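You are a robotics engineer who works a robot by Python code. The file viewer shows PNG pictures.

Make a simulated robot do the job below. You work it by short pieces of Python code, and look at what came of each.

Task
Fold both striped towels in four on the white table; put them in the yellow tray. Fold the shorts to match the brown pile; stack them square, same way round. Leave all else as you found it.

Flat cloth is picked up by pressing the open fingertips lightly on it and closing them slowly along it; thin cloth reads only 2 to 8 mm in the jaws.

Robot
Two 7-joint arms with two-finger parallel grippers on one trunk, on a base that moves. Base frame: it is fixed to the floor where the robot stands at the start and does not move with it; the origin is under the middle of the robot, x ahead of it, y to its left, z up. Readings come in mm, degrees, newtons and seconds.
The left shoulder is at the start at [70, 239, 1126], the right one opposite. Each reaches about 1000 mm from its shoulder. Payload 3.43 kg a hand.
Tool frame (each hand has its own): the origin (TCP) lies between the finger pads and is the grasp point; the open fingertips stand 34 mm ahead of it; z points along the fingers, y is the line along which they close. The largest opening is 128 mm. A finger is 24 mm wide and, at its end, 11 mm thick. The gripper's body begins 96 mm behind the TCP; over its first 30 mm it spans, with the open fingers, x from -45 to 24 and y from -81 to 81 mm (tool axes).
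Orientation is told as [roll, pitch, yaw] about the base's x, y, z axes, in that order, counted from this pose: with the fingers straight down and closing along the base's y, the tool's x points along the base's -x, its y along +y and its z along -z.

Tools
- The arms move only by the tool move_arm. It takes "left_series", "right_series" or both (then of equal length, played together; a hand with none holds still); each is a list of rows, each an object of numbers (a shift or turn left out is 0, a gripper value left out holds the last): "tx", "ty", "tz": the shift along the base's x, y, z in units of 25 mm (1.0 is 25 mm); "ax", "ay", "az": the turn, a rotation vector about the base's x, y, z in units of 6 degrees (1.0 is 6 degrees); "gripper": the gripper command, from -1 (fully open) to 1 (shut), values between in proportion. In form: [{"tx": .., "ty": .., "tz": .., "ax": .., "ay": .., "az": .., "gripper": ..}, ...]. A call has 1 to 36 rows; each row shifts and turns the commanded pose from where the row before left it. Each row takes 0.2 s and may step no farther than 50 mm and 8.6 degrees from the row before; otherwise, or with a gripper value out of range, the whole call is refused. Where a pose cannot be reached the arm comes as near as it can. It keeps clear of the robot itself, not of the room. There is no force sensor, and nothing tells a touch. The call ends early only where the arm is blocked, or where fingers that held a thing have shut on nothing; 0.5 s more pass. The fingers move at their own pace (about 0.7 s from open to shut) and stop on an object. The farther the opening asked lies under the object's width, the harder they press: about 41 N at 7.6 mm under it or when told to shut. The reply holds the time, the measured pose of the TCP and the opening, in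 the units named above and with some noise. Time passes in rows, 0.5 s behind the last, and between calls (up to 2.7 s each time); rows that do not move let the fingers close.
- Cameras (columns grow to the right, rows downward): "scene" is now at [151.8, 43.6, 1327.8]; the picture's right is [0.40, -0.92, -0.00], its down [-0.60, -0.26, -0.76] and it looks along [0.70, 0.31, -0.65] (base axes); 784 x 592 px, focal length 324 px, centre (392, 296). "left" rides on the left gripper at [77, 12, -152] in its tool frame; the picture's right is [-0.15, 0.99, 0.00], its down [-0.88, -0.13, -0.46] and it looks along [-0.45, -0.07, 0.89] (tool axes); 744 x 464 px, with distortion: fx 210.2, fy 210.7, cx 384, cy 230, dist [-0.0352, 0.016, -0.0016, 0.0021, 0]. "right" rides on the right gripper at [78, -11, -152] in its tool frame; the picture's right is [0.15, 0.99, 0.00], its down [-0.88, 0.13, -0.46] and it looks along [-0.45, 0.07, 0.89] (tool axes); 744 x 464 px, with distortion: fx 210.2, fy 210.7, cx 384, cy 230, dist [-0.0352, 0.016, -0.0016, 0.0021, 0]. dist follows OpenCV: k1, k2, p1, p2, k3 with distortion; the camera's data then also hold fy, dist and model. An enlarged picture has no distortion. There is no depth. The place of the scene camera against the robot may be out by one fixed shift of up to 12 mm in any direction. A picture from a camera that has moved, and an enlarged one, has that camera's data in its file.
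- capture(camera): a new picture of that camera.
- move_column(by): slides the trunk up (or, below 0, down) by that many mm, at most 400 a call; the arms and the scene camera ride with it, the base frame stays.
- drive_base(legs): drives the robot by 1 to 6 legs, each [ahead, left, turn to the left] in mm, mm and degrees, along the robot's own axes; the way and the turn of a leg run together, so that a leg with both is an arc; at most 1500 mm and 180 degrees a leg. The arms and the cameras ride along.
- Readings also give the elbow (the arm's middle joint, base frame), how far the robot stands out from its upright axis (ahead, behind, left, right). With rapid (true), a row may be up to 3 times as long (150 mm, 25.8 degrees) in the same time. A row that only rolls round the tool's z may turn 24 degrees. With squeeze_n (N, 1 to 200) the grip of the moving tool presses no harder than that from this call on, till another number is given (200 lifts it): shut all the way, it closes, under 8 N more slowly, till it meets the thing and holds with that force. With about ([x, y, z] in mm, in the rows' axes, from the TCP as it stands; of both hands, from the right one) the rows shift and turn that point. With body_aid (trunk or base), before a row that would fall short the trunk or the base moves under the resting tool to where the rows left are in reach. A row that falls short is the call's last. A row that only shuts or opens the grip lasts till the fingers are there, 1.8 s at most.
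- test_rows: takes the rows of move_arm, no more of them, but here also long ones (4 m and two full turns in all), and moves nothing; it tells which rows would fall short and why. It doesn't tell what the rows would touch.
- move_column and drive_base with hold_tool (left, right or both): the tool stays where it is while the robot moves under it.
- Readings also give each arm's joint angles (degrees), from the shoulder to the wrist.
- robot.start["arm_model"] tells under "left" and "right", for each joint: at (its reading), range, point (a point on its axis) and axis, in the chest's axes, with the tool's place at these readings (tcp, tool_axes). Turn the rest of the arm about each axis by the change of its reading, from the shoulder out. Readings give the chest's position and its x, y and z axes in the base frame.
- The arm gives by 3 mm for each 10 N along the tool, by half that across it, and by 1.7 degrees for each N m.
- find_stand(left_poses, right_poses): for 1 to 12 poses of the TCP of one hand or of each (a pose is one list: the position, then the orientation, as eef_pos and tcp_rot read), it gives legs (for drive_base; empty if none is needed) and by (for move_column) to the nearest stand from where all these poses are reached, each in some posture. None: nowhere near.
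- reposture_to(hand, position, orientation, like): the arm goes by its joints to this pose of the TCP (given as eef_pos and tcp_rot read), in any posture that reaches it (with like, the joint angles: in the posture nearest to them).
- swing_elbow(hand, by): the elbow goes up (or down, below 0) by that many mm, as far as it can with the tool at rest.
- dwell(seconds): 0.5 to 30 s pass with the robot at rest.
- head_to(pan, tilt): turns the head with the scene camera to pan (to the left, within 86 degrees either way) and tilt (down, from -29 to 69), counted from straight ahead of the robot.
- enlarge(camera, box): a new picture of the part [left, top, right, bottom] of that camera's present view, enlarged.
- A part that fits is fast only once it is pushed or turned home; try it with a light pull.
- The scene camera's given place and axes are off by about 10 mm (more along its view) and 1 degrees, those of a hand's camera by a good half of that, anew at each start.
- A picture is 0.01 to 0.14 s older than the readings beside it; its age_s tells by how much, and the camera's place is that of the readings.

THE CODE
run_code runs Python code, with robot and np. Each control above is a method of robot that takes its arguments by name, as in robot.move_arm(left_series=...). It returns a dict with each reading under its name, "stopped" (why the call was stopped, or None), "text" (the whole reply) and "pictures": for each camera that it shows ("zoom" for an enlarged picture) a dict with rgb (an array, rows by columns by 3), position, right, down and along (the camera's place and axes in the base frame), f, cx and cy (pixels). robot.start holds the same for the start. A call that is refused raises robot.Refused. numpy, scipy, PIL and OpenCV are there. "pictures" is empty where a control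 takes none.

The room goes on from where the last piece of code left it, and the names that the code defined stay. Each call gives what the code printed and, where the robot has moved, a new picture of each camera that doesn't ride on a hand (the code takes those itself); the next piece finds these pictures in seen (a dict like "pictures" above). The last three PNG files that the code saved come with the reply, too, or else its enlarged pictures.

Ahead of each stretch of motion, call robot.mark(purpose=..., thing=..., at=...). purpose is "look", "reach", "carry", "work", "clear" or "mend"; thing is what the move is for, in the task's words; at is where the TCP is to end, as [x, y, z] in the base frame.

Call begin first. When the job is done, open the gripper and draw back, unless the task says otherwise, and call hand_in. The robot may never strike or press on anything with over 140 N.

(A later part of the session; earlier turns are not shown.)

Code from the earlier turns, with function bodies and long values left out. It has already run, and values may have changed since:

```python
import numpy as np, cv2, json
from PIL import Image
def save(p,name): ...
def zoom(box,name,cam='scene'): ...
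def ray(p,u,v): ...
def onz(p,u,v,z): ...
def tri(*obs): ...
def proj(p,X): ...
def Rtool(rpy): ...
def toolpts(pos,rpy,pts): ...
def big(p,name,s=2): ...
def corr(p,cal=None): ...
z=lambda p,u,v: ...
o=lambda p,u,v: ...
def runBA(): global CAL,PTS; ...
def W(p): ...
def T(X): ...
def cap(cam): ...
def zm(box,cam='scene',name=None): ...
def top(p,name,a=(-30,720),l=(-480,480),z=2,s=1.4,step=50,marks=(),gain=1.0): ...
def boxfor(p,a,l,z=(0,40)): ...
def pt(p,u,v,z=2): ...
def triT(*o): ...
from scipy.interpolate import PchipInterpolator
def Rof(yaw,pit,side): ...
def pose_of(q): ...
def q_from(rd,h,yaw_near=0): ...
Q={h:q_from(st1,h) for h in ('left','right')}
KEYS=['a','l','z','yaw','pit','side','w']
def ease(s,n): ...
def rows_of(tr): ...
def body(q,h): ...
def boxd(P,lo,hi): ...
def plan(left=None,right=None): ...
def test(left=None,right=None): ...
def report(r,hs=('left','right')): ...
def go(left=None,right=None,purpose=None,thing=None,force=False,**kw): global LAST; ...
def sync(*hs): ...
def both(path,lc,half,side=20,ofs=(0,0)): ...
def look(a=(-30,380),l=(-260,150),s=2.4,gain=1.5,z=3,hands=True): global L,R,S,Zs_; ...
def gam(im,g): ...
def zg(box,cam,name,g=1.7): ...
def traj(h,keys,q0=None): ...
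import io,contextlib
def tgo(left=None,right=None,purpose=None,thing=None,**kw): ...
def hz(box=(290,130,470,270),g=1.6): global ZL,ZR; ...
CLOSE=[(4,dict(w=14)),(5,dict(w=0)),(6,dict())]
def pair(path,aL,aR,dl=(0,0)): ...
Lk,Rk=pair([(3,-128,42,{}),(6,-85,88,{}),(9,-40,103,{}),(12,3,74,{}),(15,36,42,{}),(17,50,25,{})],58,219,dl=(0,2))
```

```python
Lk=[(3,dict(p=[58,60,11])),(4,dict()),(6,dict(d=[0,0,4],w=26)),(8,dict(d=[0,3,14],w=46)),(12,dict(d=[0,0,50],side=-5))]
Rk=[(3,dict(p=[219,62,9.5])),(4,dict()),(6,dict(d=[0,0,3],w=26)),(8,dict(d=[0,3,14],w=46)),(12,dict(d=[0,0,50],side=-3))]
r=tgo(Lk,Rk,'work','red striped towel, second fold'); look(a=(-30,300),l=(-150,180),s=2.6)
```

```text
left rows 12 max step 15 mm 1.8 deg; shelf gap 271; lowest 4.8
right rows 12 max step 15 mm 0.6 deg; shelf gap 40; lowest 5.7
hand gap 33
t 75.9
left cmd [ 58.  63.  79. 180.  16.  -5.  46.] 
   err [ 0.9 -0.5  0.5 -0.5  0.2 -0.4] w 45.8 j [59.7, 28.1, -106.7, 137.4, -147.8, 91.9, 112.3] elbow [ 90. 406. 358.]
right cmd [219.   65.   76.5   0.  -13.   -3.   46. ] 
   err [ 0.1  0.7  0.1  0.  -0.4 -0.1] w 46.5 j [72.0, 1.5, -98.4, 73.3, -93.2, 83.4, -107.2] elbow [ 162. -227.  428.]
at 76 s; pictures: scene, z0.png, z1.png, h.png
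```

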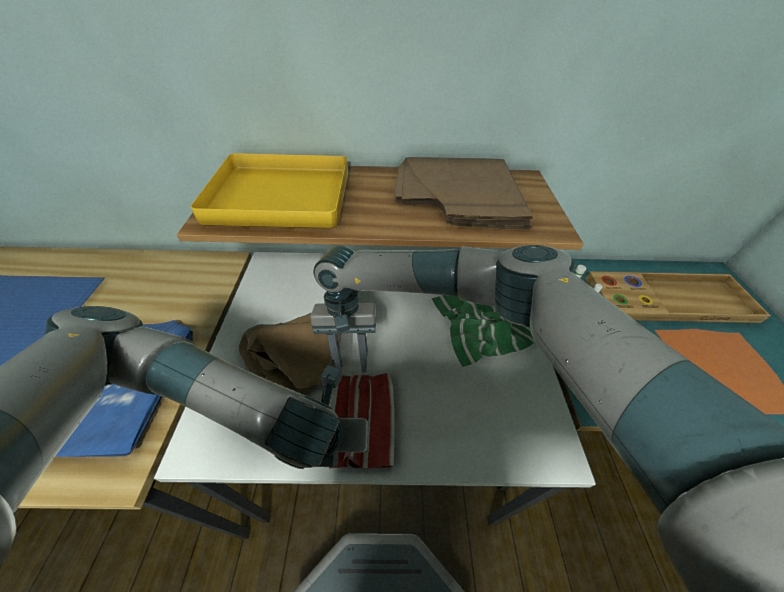

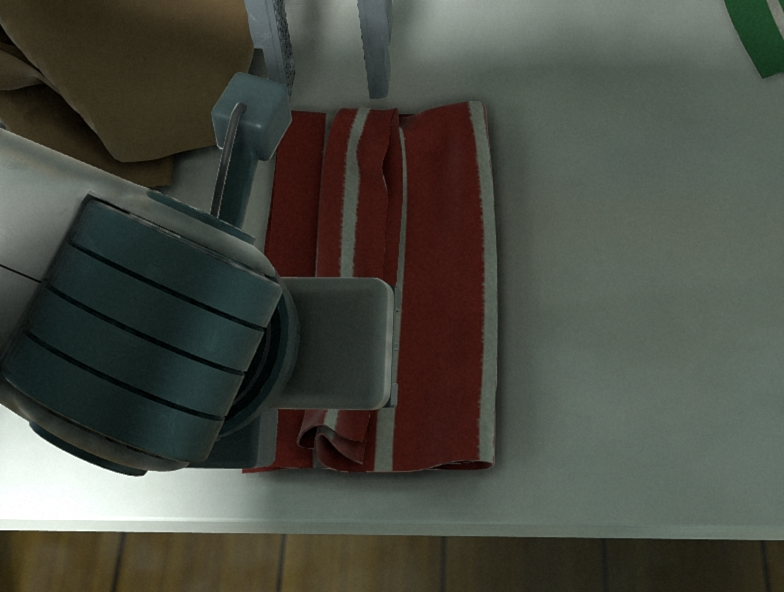

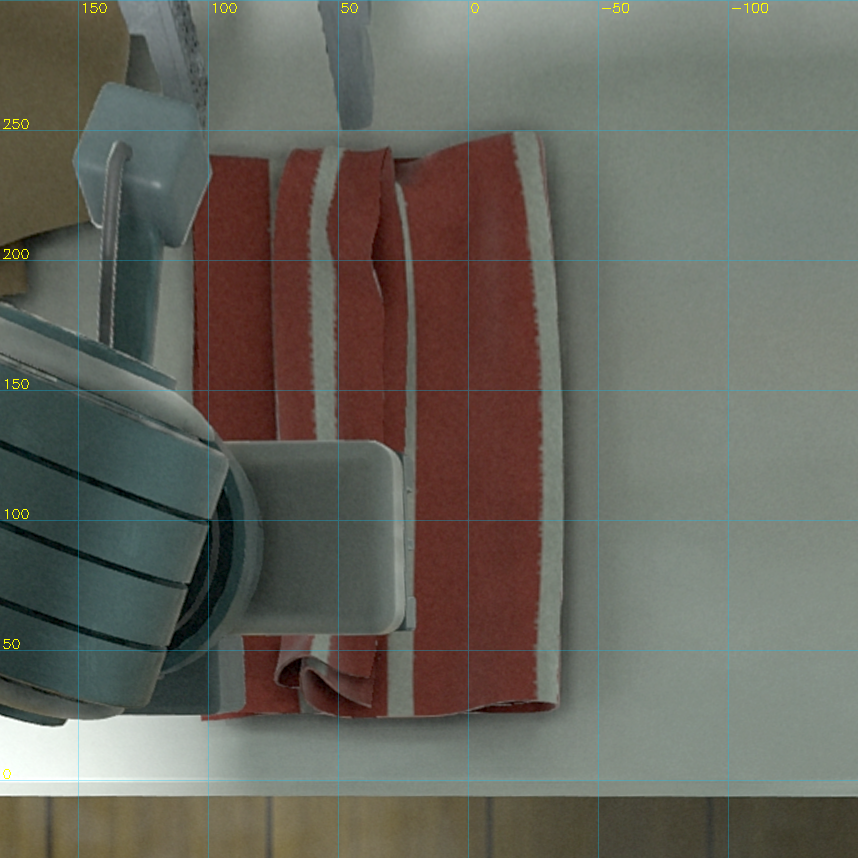

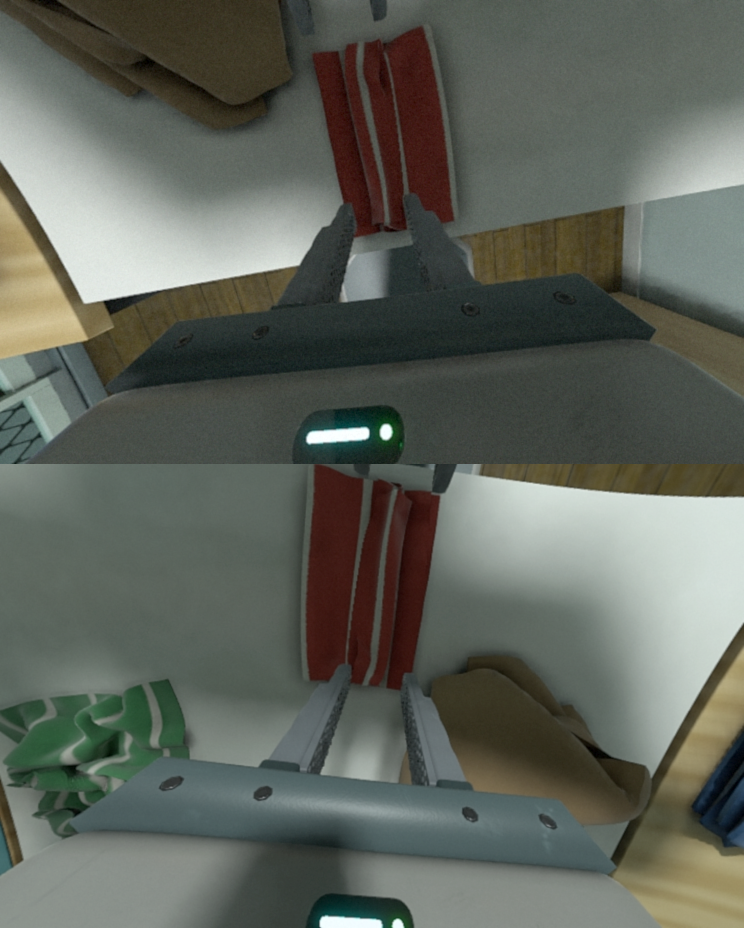

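```python
def strk(a,pit,z0):
    return [(3,dict(p=[a,50,35],w=70,side=4,pit=pit)),(6,dict(p=[a,48,z0+2.5])),(7,dict(p=[a,52,z0+2.2])),(15,dict(p=[a,112,z0],w=22)),(18,dict(p=[a,112,45],w=32)),(24,dict(p=[a,10,50],side=0))]
Lk=strk(58,16,9.5); Rk=strk(212,-16,9.5)
r=tgo(Lk[:-1],Rk[:-1],'mend','red striped towel, turned-back hem'); look(a=(-30,300),l=(-150,180),s=2.6)
```

```text
left rows 18 max step 19 mm 3.0 deg; shelf gap 271; lowest 4.5
right rows 18 max step 18 mm 2.5 deg; shelf gap 32; lowest 4.5
hand gap 33
t 80.0
left cmd [ 58. 112.  45. 180.  16.   4.  32.] 
   err [ 0.  -0.2  0.1 -0.5  0.2 -0.3] w 32.2 j [59.1, 28.9, -111.3, 134.0, -148.5, 95.2, 111.7] elbow [ 83. 411. 354.]
right cmd [212. 112.  45.   0. -16.   4.  32.] 
   err [-0.2  0.3 -0.  -0.1 -0.4 -0.3] w 31.5 j [67.4, -1.7, -96.3, 65.5, -91.9, 78.3, -112.8] elbow [ 148. -202.  398.]
at 80 s; pictures: scene, z0.png, z1.png, h.png
```

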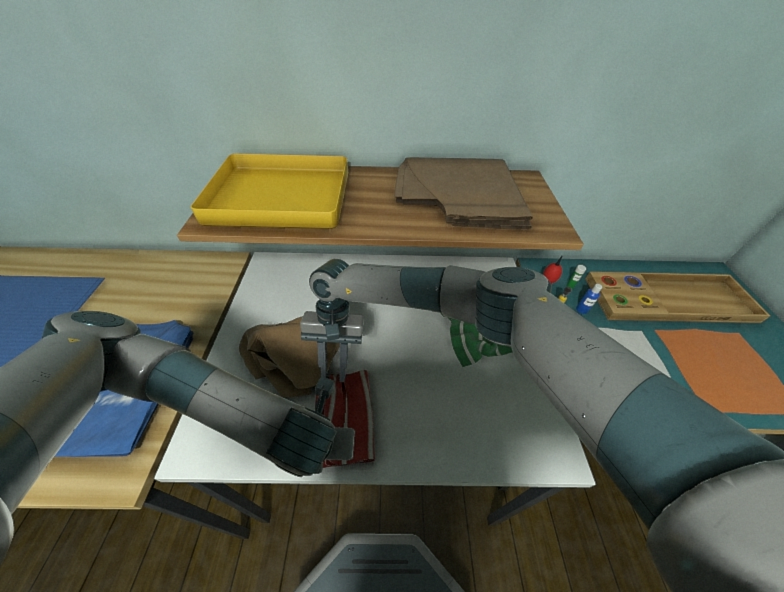

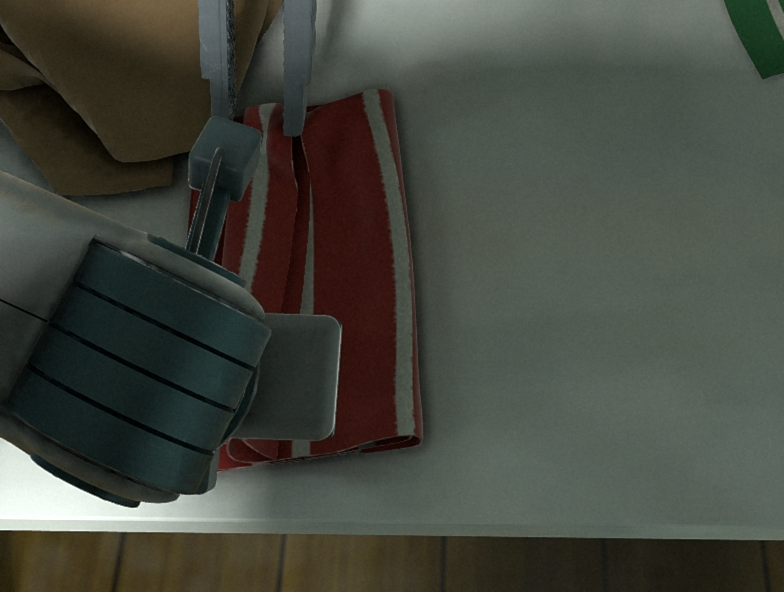

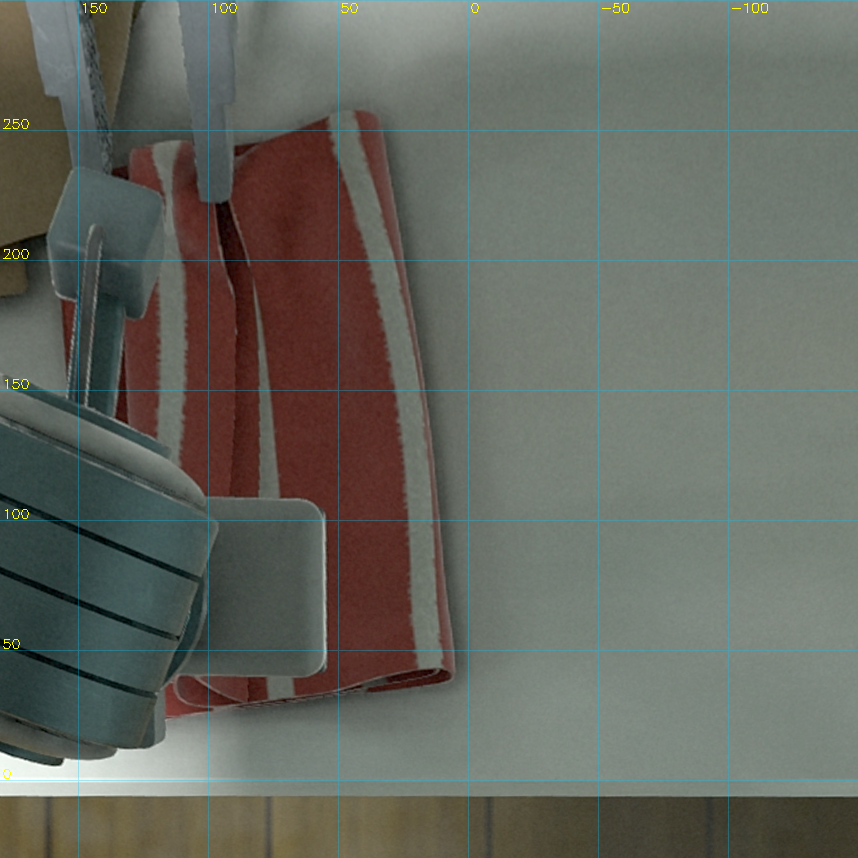

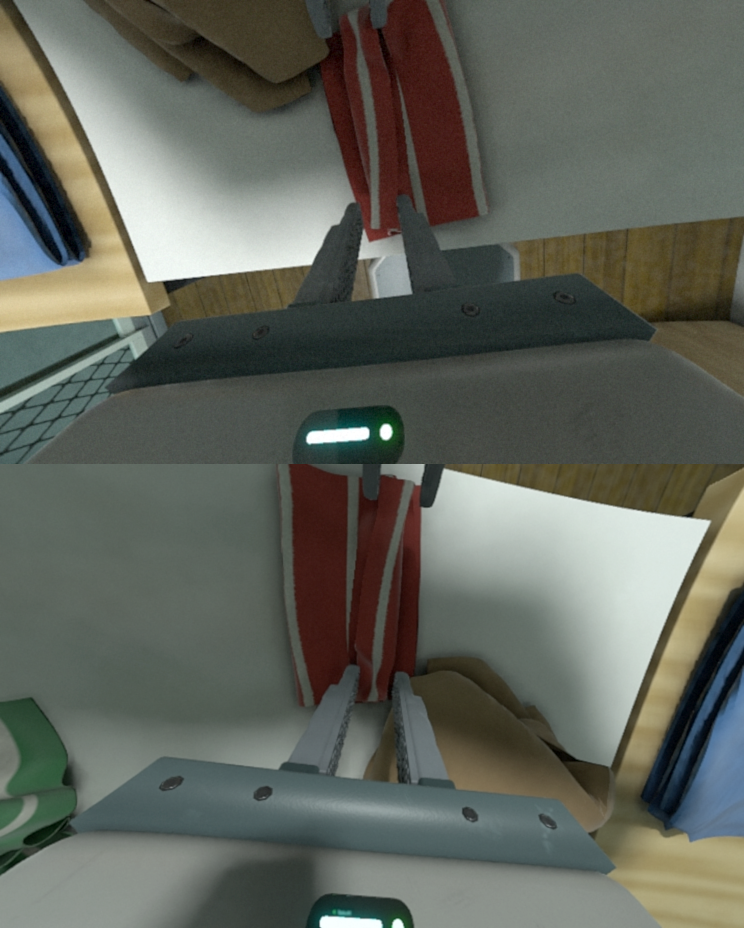

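```python
def spread(a,pit,l0,shift):
    return [(4,dict(p=[a,l0+2,30],w=14,side=3,pit=pit)),(7,dict(p=[a,l0,6.8])),(8,dict()),(18,dict(p=[a,l0-shift,7.2],w=104,side=1.2)),(19,dict()),(23,dict(p=[a,l0-shift,55],side=0))]
r=tgo(spread(66,18,61,36),spread(216,-18,66,60),'mend','red striped towel, turned-back hem'); look(a=(-30,300),l=(-150,180),s=2.6)
```

```text
left rows 23 max step 20 mm 0.8 deg; shelf gap 273; lowest 1.8
right rows 23 max step 20 mm 0.8 deg; shelf gap 18; lowest 1.8
hand gap 35
t 86.0
left cmd [ 66.  25.  55. 180.  18.   0. 104.] 
   err [ 0.4  0.3  0.4 -0.5  0.2 -0.1] w 104.3 j [57.9, 18.7, -107.7, 129.6, -147.7, 97.7, 114.1] elbow [102. 340. 336.]
right cmd [216.   6.  55.   0. -18.   0. 104.] 
   err [-0.1  0.4  0.3 -0.  -0.3 -0.1] w 104.3 j [69.4, 9.3, -97.2, 75.3, -90.6, 82.0, -113.7] elbow [ 154. -286.  410.]
at 86 s; pictures: scene, z0.png, z1.png, h.png
```

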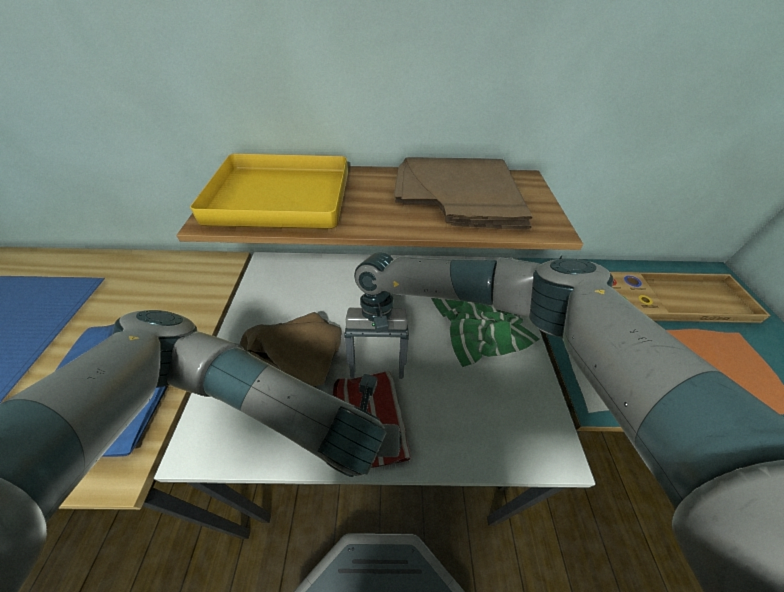

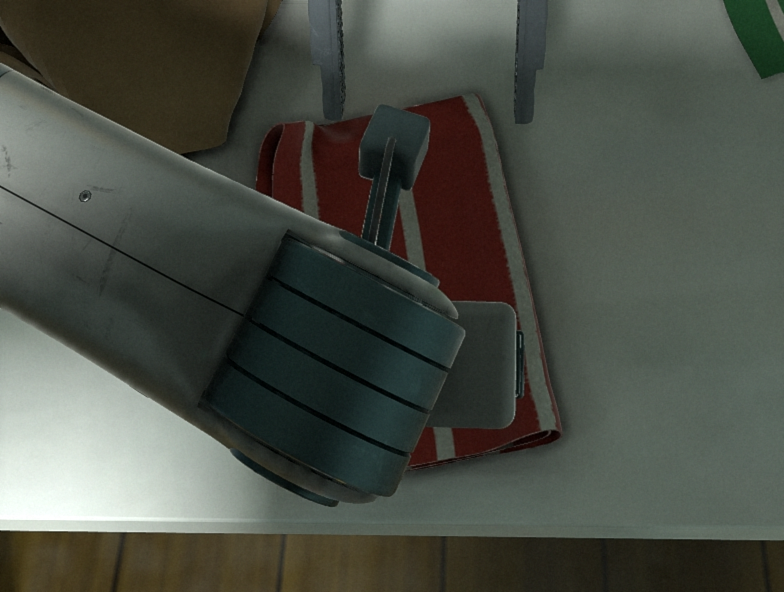

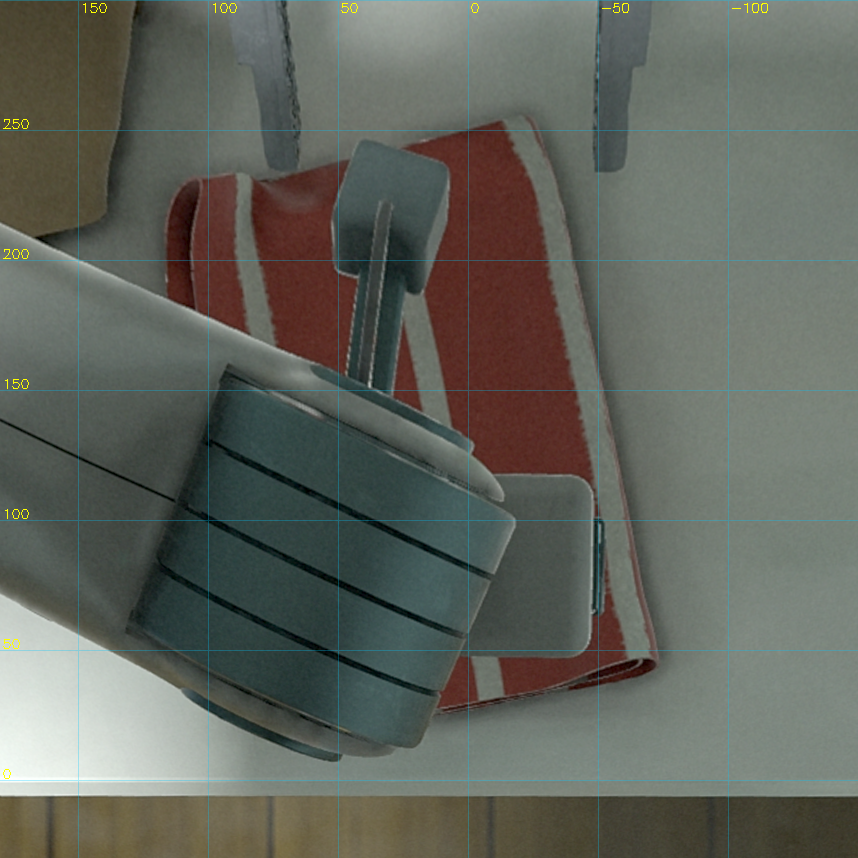

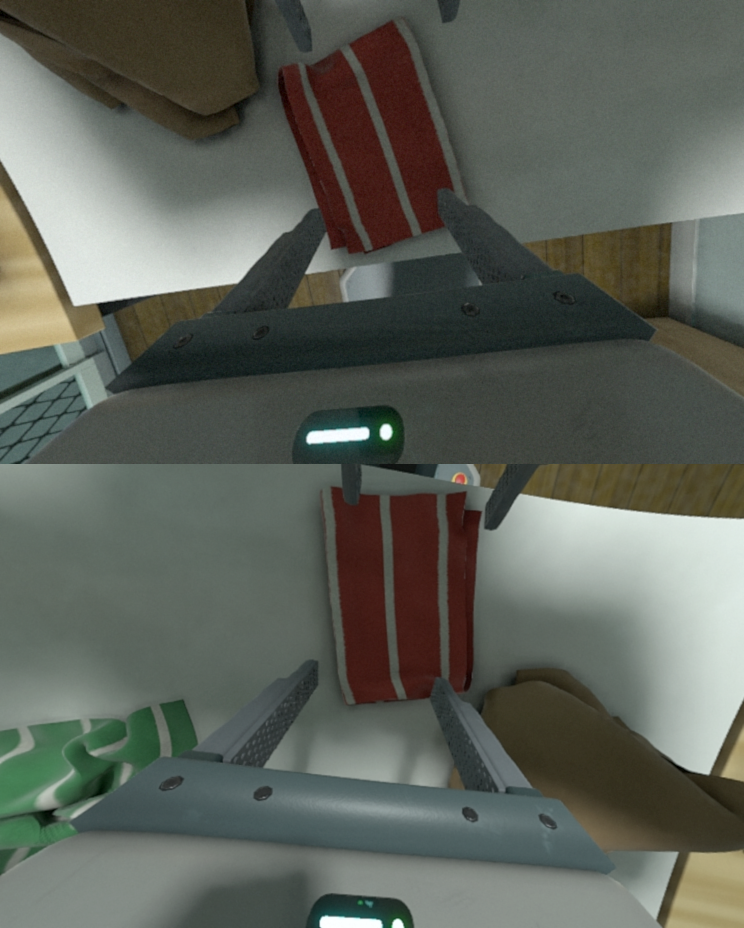

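```python
Z1=zg([320,355,380,410],'scene','z0.png'); Z2=zg([300,5,500,260],'right','z1.png'); Z3=zg([255,5,480,265],'left','z2.png')
```

```text
at 86 s; pictures: z0.png, z1.png, z2.png
```

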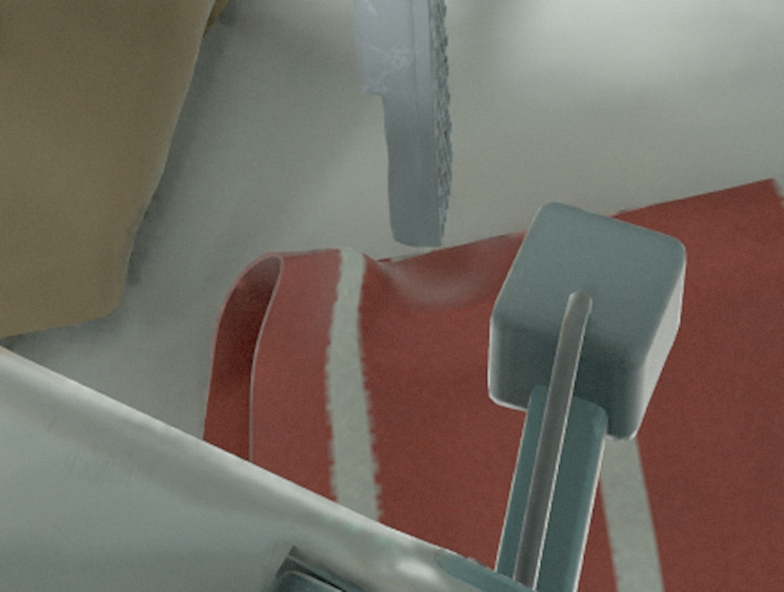

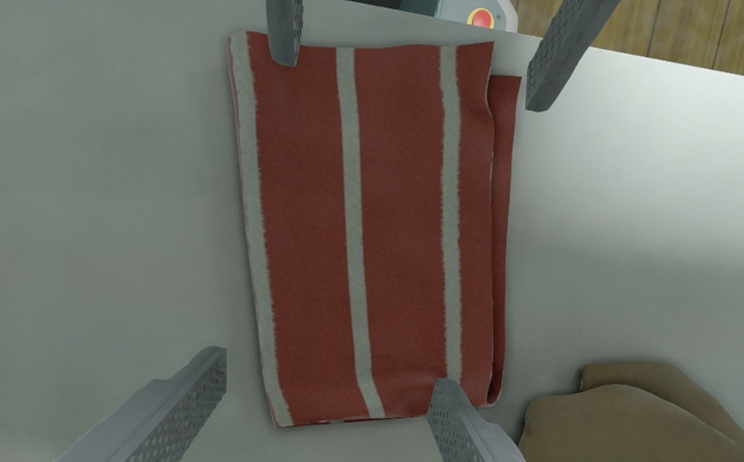

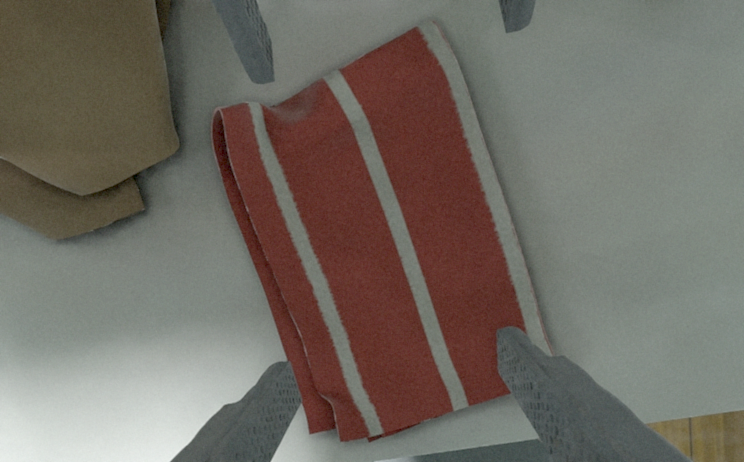

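```python
Lk=[(5,dict(p=[70,-41,28],yaw=193.4,pit=17.5,side=4.2,w=34)),(8,dict(z=8)),(10,dict(z=5.3))]
Rk=[(5,dict(p=[219,-6,28],yaw=13.4,pit=-17.5,side=-4.2,w=34)),(8,dict(z=8)),(10,dict(z=5.3))]
r=tgo(Lk,Rk,'reach','folded red striped towel')
CLOSE5=[(5,dict(w=14)),(6,dict(w=0)),(7,dict())]
r=go(CLOSE5,CLOSE5); hz()
```

```text
left rows 10 max step 21 mm 3.9 deg; shelf gap 266; lowest 1.6
right rows 10 max step 8 mm 3.9 deg; shelf gap 17; lowest 1.6
hand gap 45
t 88.3
left cmd [ 70.  -41.    5.3 193.4  17.5   4.2  34. ] 
   err [ 0.6  0.1  2.4 -0.4  0.6  0.3] w 34.3 j [56.5, 6.5, -110.6, 114.1, -144.8, 96.4, 128.8] elbow [106. 249. 318.]
right cmd [219.   -6.    5.3  13.4 -17.5  -4.2  34. ] 
   err [-1.   1.1  1.6 -0.1 -0.7 -0.1] w 34.3 j [66.6, 6.0, -100.3, 67.6, -92.8, 81.7, -130.0] elbow [ 147. -261.  390.]
left rows 7 max step 0 mm 0.0 deg; shelf gap 273; lowest 1.6
right rows 7 max step 0 mm 0.0 deg; shelf gap 21; lowest 1.6
hand gap 49
t 91.3
left cmd [ 70.  -41.    5.3 193.4  17.5   4.2   0. ] 
   err [ 1.1 -0.1  2.  -0.5  0.4 -0. ] w 2.1 j [56.5, 6.7, -110.5, 114.1, -144.8, 96.1, 128.5] elbow [106. 250. 318.]
right cmd [219.   -6.    5.3  13.4 -17.5  -4.2   0. ] 
   err [ 0.1  0.5  1.6 -0.1 -0.7 -0.4] w 2.1 j [66.6, 5.8, -100.4, 67.2, -92.8, 81.9, -130.2] elbow [ 148. -260.  390.]
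at 91 s; pictures: scene, hz.png
```

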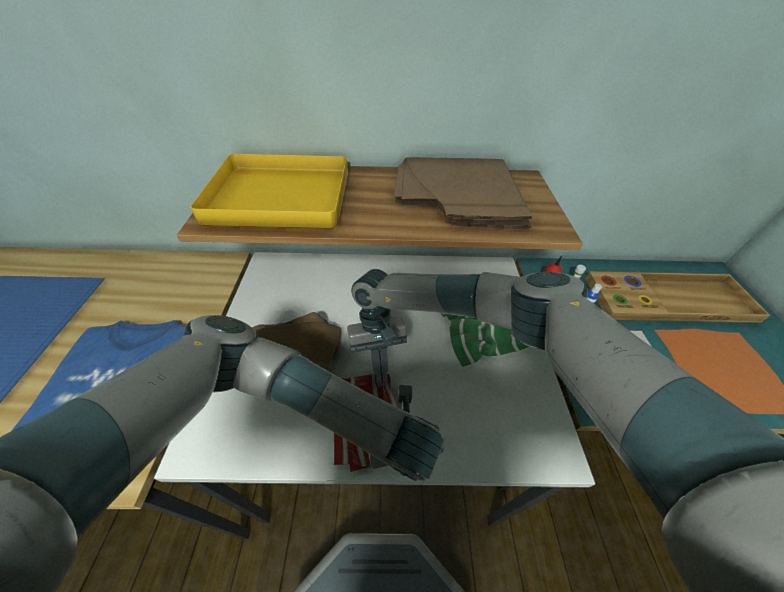

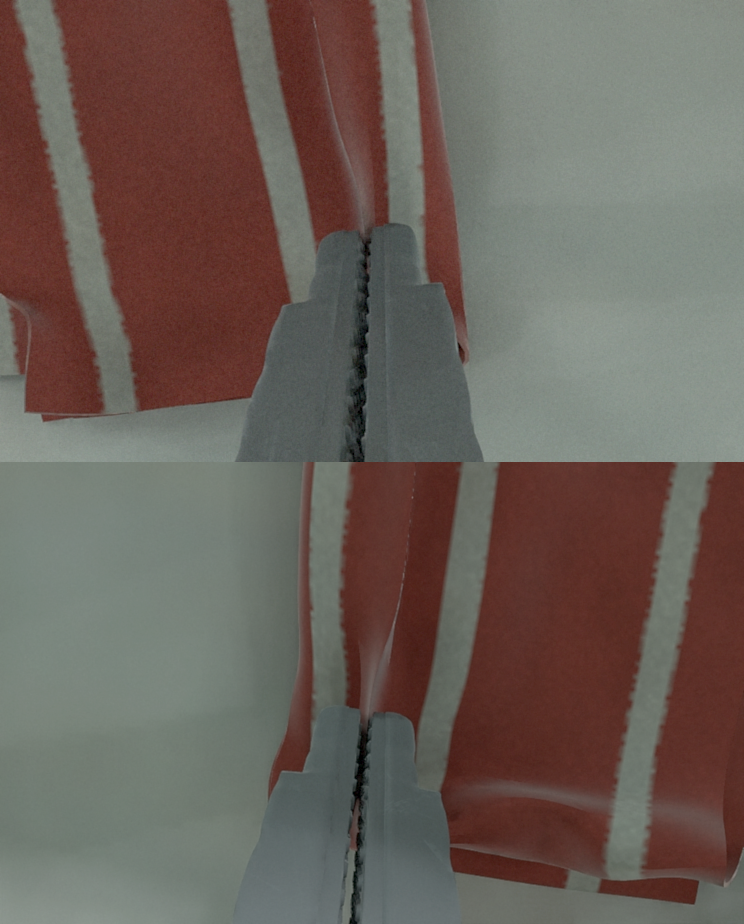

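```python
K=[(1,dict(w=14)),(5,dict(w=36)),(6,dict()),(9,dict(d=[1,-6,24],w=46))]
r=tgo(K,K,'mend','folded red striped towel'); hz((250,60,510,300)); 
top(cap('left'),'z0.png',a=(0,280),l=(-120,160),z=6,s=2.6,step=20,gain=1.5)
top(cap('right'),'z1.png',a=(0,280),l=(-120,160),z=6,s=2.6,step=20,gain=1.5)
```

```text
left rows 9 max step 13 mm 0.0 deg; shelf gap 265; lowest 1.6
right rows 9 max step 13 mm 0.0 deg; shelf gap 18; lowest 1.6
hand gap 49
t 94.3
left cmd [ 71.  -47.   29.3 193.4  17.5   4.2  46. ] 
   err [ 0.4  0.5 -0.1 -0.3  0.1 -0. ] w 46.2 j [57.5, 6.1, -108.4, 116.1, -142.6, 98.6, 128.8] elbow [111. 245. 326.]
right cmd [220.  -12.   29.3  13.4 -17.5  -4.2  46. ] 
   err [-0.5  0.6  0.   0.1 -0.4 -0. ] w 45.5 j [68.4, 7.9, -99.7, 71.6, -92.2, 82.8, -128.5] elbow [ 152. -275.  402.]
at 94 s; pictures: scene, hz.png, z0.png, z1.png
```

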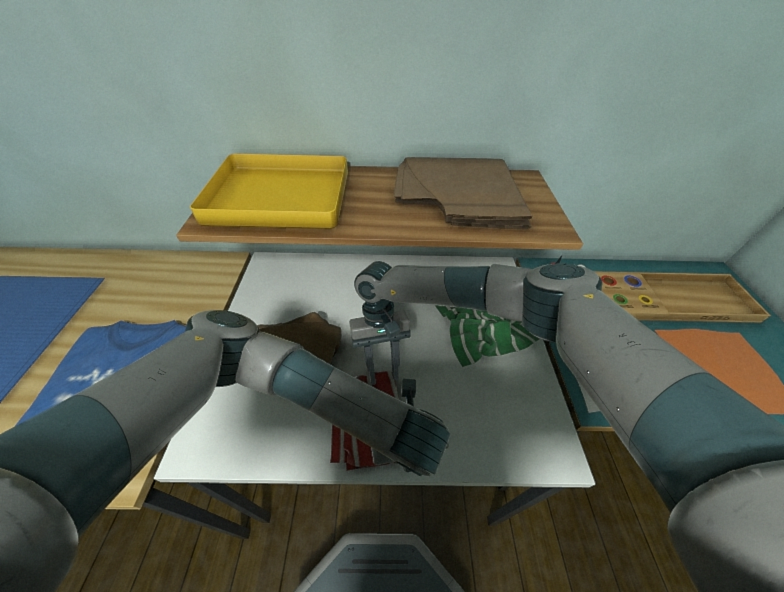

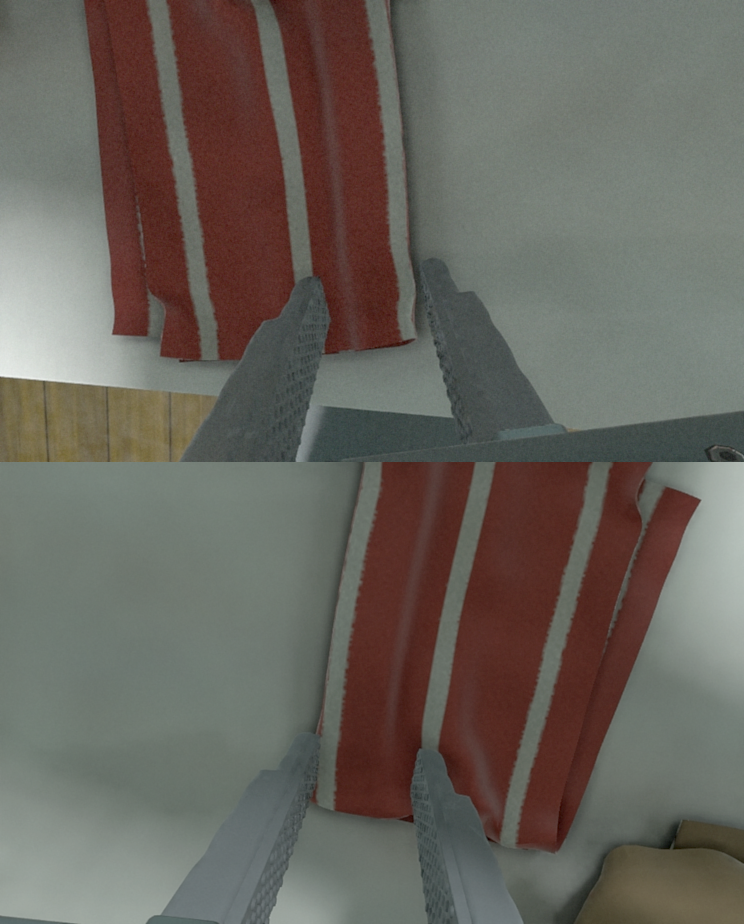

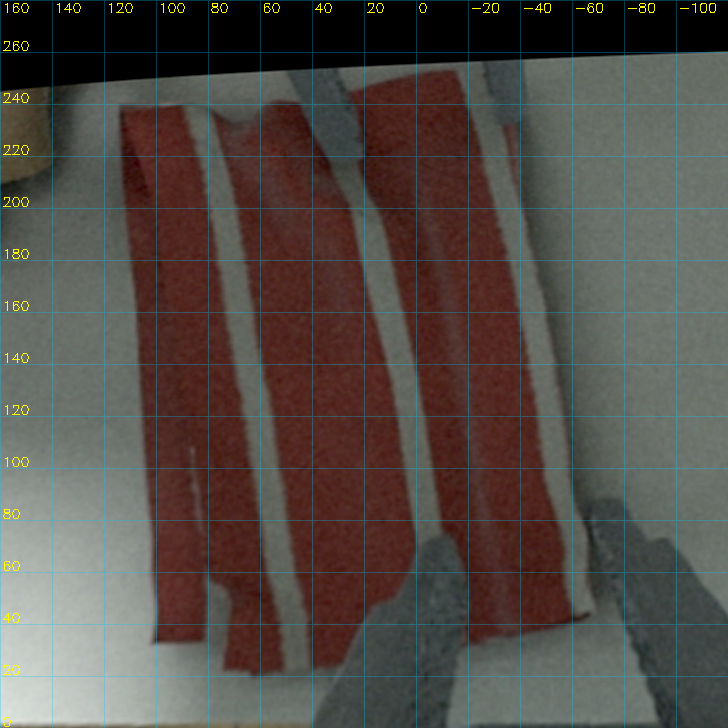

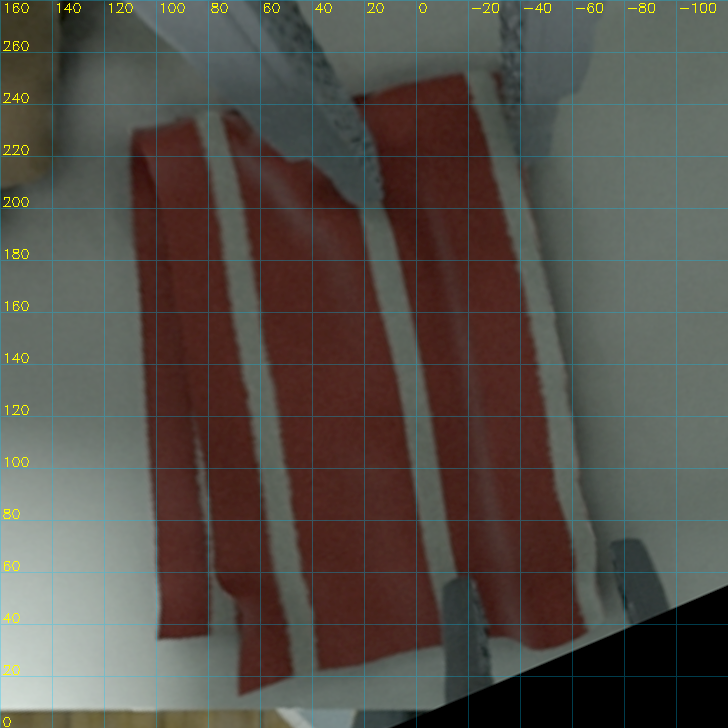

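```python
Z1=zg([320,425,390,480],'scene','z0.png',2.0); Z2=zg([250,190,370,265],'left','z1.png',2.0)
top(Z1,'z2.png',a=(0,90),l=(0,130),z=3,s=7,step=10,gain=2)
```

```text
at 94 s; pictures: z0.png, z1.png, z2.png
```

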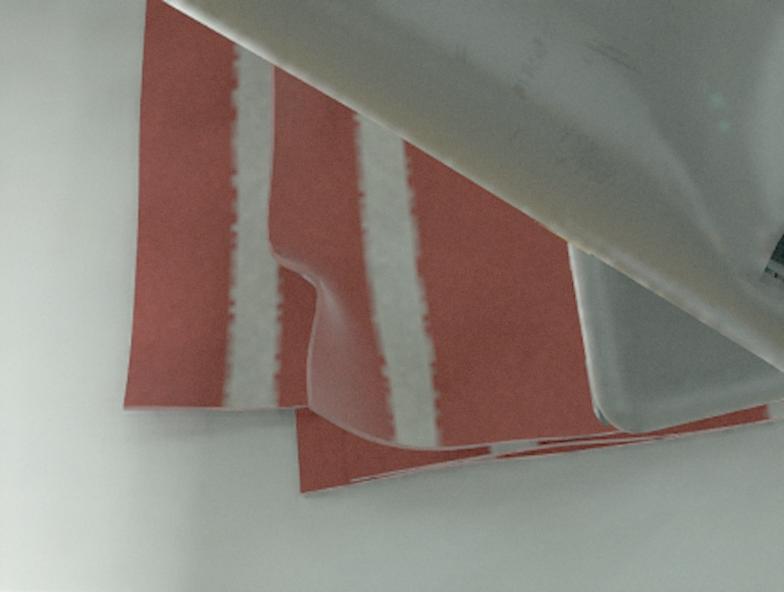

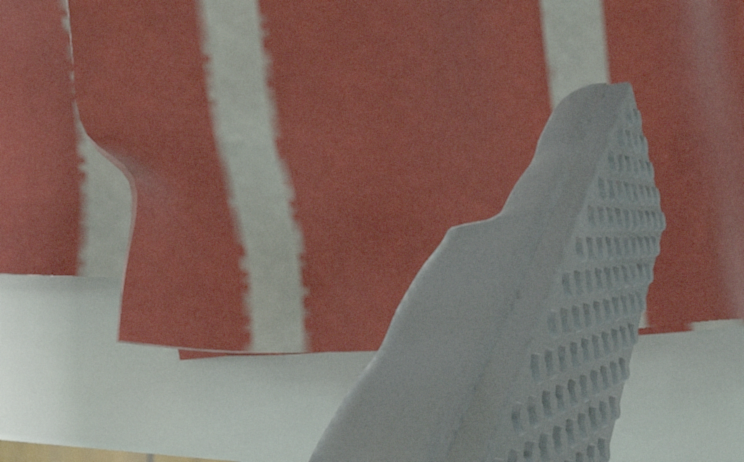

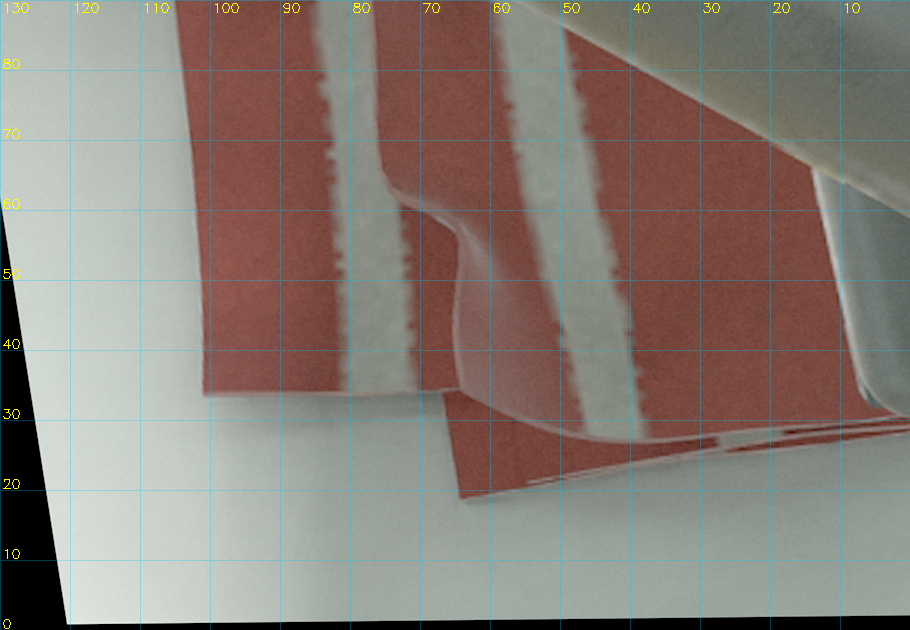

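```python
Lk=[(2,dict(d=[0,15,12])),(8,dict(p=[52,68,32],yaw=185,pit=0,side=-2.5,w=50)),(11,dict(z=4)),(13,dict(z=-0.2))]
Rk=[(2,dict(d=[0,15,12])),(8,dict(p=[216,82,36],yaw=5,pit=-20,side=-1,w=28)),(11,dict(z=9)),(13,dict(z=5.6))]
r=tgo(Lk,Rk,'mend','red striped towel, upper half')
r=go([(6,dict(w=14)),(7,dict(w=0)),(8,dict())],[(2,dict()),(6,dict(w=14)),(7,dict(w=0)),(8,dict())]); hz((250,90,500,290))
```

```text
left rows 13 max step 24 mm 3.2 deg; shelf gap 224; lowest -1.8
right rows 13 max step 17 mm 1.4 deg; shelf gap 8; lowest 1.2
hand gap 21
t 97.4
left cmd [ 52.   68.   -0.2 185.    0.   -2.5  50. ] 
   err [ 0.6  0.4  2.9 -0.1  0.2 -0.4] w 49.0 j [59.9, 28.0, -108.2, 121.2, -131.4, 76.2, 106.8] elbow [ 90. 405. 360.]
right cmd [216.   82.    5.6   5.  -20.   -1.   28. ] 
   err [-0.3  1.5  1.8 -0.2 -0.2 -0.2] w 28.3 j [64.9, -4.6, -98.2, 54.3, -90.2, 81.7, -125.2] elbow [ 138. -181.  382.]
left rows 8 max step 0 mm 0.0 deg; shelf gap 231; lowest -1.8
right rows 8 max step 0 mm 0.0 deg; shelf gap 17; lowest 1.2
hand gap 21
t 104.6
left cmd [ 52.   68.   -0.2 185.    0.   -2.5   0. ] 
   err [ 1.3  0.5  4.6 -0.2  0.2 -0.3] w 8.4 j [60.0, 28.1, -108.0, 121.3, -131.1, 76.4, 106.6] elbow [ 90. 406. 360.]
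right cmd [216.   82.    5.6   5.  -20.   -1.    0. ] 
   err [ 0.   1.6  1.8 -0.1 -0.3 -0.1] w 7.3 j [64.9, -4.7, -98.1, 53.9, -90.0, 81.8, -125.7] elbow [ 138. -181.  382.]
at 105 s; pictures: scene, hz.png
```

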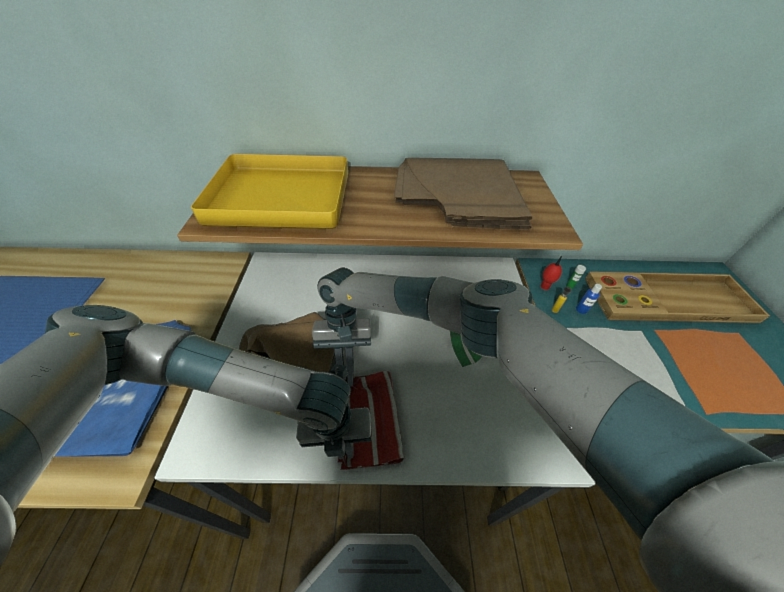

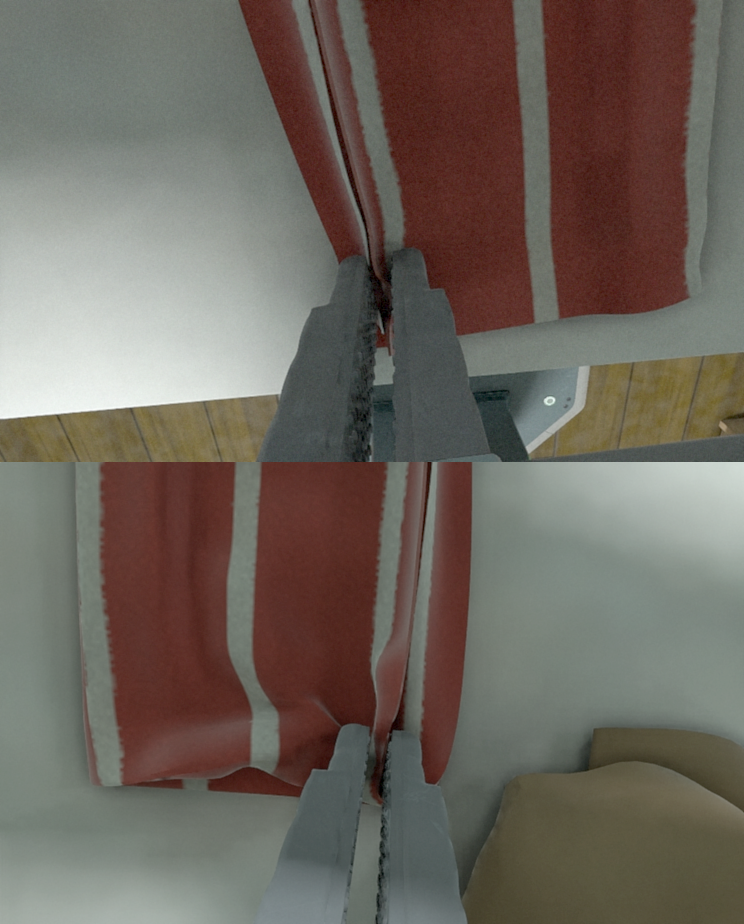

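```python
Lk=[(2,dict(p=[52,62,12])),(6,dict(p=[56,40,48],side=0,pit=6))]
Rk=[(2,dict(p=[216,76,18])),(6,dict(p=[218,56,52],side=0,pit=-15))]
r=tgo(Lk,Rk,'mend','red striped towel, upper half'); hz((200,20,520,290)); Z1=zg([310,350,420,480],'scene','z0.png',1.8)
```

```text
left rows 6 max step 13 mm 1.5 deg; shelf gap 231; lowest -0.7
right rows 6 max step 11 mm 1.2 deg; shelf gap 13; lowest 1.4
hand gap 17
t 106.4
left cmd [ 56.  40.  48. 185.   6.   0.   0.] 
   err [ 0.3  0.9  0.5 -0.4  0.2 -0.1] w 3.5 j [61.8, 22.2, -106.4, 126.6, -133.3, 87.7, 114.7] elbow [110. 364. 364.]
right cmd [218.  56.  52.   5. -15.   0.   0.] 
   err [-0.7  1.1  0.   0.  -0.3 -0.3] w 2.4 j [69.4, 3.4, -98.0, 71.8, -92.7, 80.5, -115.8] elbow [ 156. -240.  410.]
at 106 s; pictures: scene, hz.png, z0.png
```

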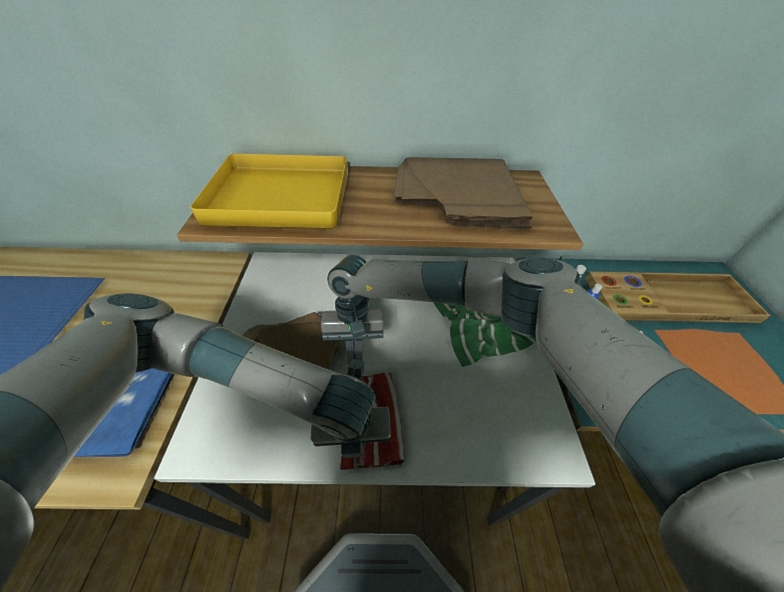

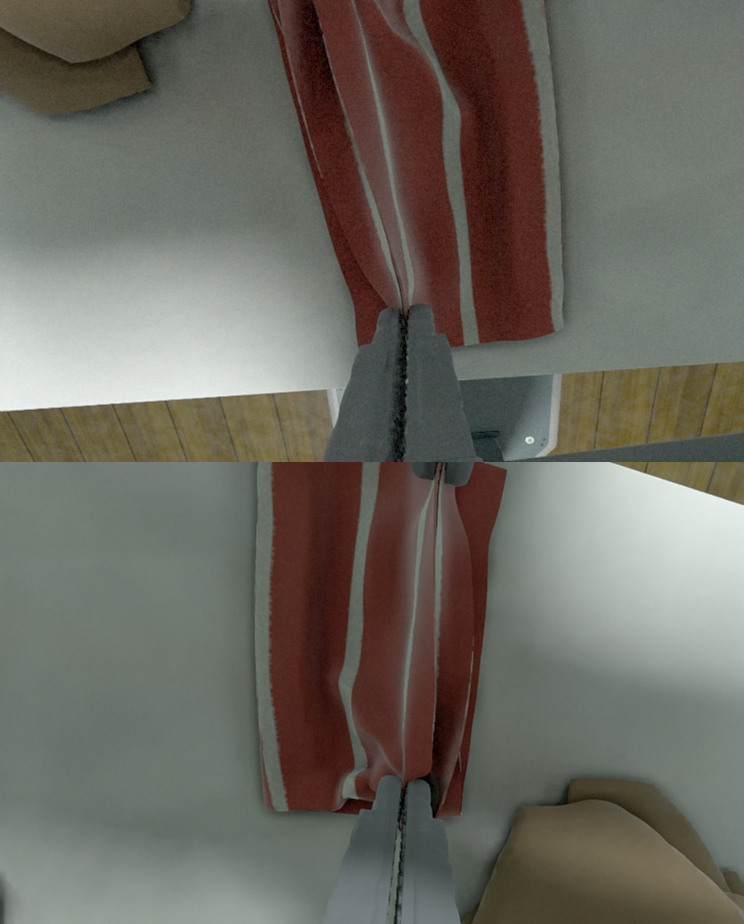

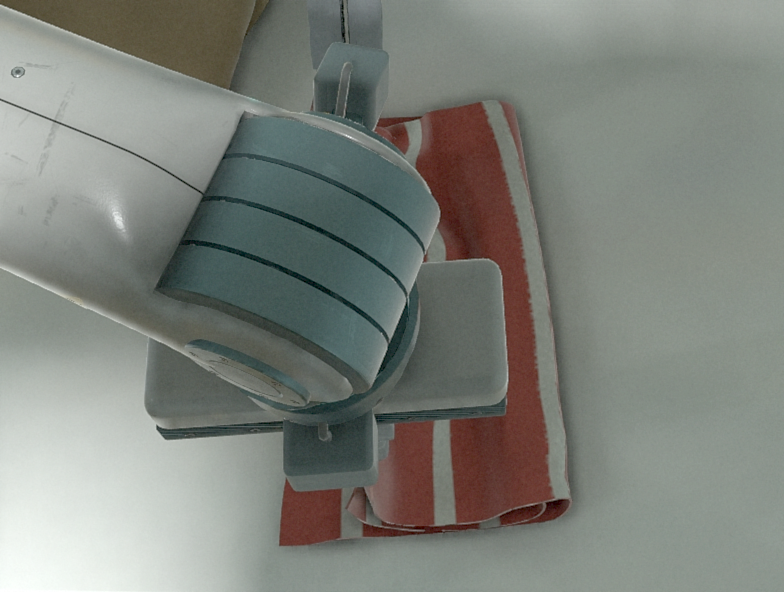

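```python
print('near corner',pt(Z1,279,545,1),'far corner',pt(ZR,462,814-462,4),'near by R',pt(ZR,507,468-462,1),'F2',pt(Z1,570,500,6),pt(Z1,510,104,8))
Lk=[(4,dict(p=[60,-15,92])),(8,dict(p=[66,-78,88],side=6,pit=9))]
Rk=[(4,dict(p=[222,8,98])),(8,dict(p=[228,-52,98],side=6,pit=-12))]
r=tgo(Lk,Rk,'mend','red striped towel, upper half'); hz((200,10,540,290)); Z1=zg([310,350,450,480],'scene','z0.png',1.8)
top(ZR,'z1.png',a=(0,280),l=(-120,160),z=2,s=2.6,step=20,gain=1.5)
```

```text
near corner [21.4 78.7  1. ] far corner [226.2 102.    4. ] near by R [20.4 77.9  1. ] F2 [ 41.1 -57.4   6. ] [247.7 -27.2   8. ]
left rows 8 max step 21 mm 1.0 deg; shelf gap 237; lowest 46.7
right rows 8 max step 20 mm 1.0 deg; shelf gap 34; lowest 48.7
hand gap 12
t 108.9
left cmd [ 66. -78.  88. 185.   9.   6.   0.] 
   err [ 0.7 -0.7  0.1 -0.6  0.3 -0. ] w 3.5 j [64.9, 1.3, -102.8, 114.3, -124.2, 98.5, 120.2] elbow [140. 209. 376.]
right cmd [228. -52.  98.   5. -12.   6.   0.] 
   err [-1.1 -0.3 -0.1  0.  -0.7 -0.3] w 2.4 j [72.3, 22.0, -95.0, 90.5, -92.9, 77.8, -116.9] elbow [ 145. -378.  438.]
at 109 s; pictures: scene, hz.png, z0.png, z1.png
```

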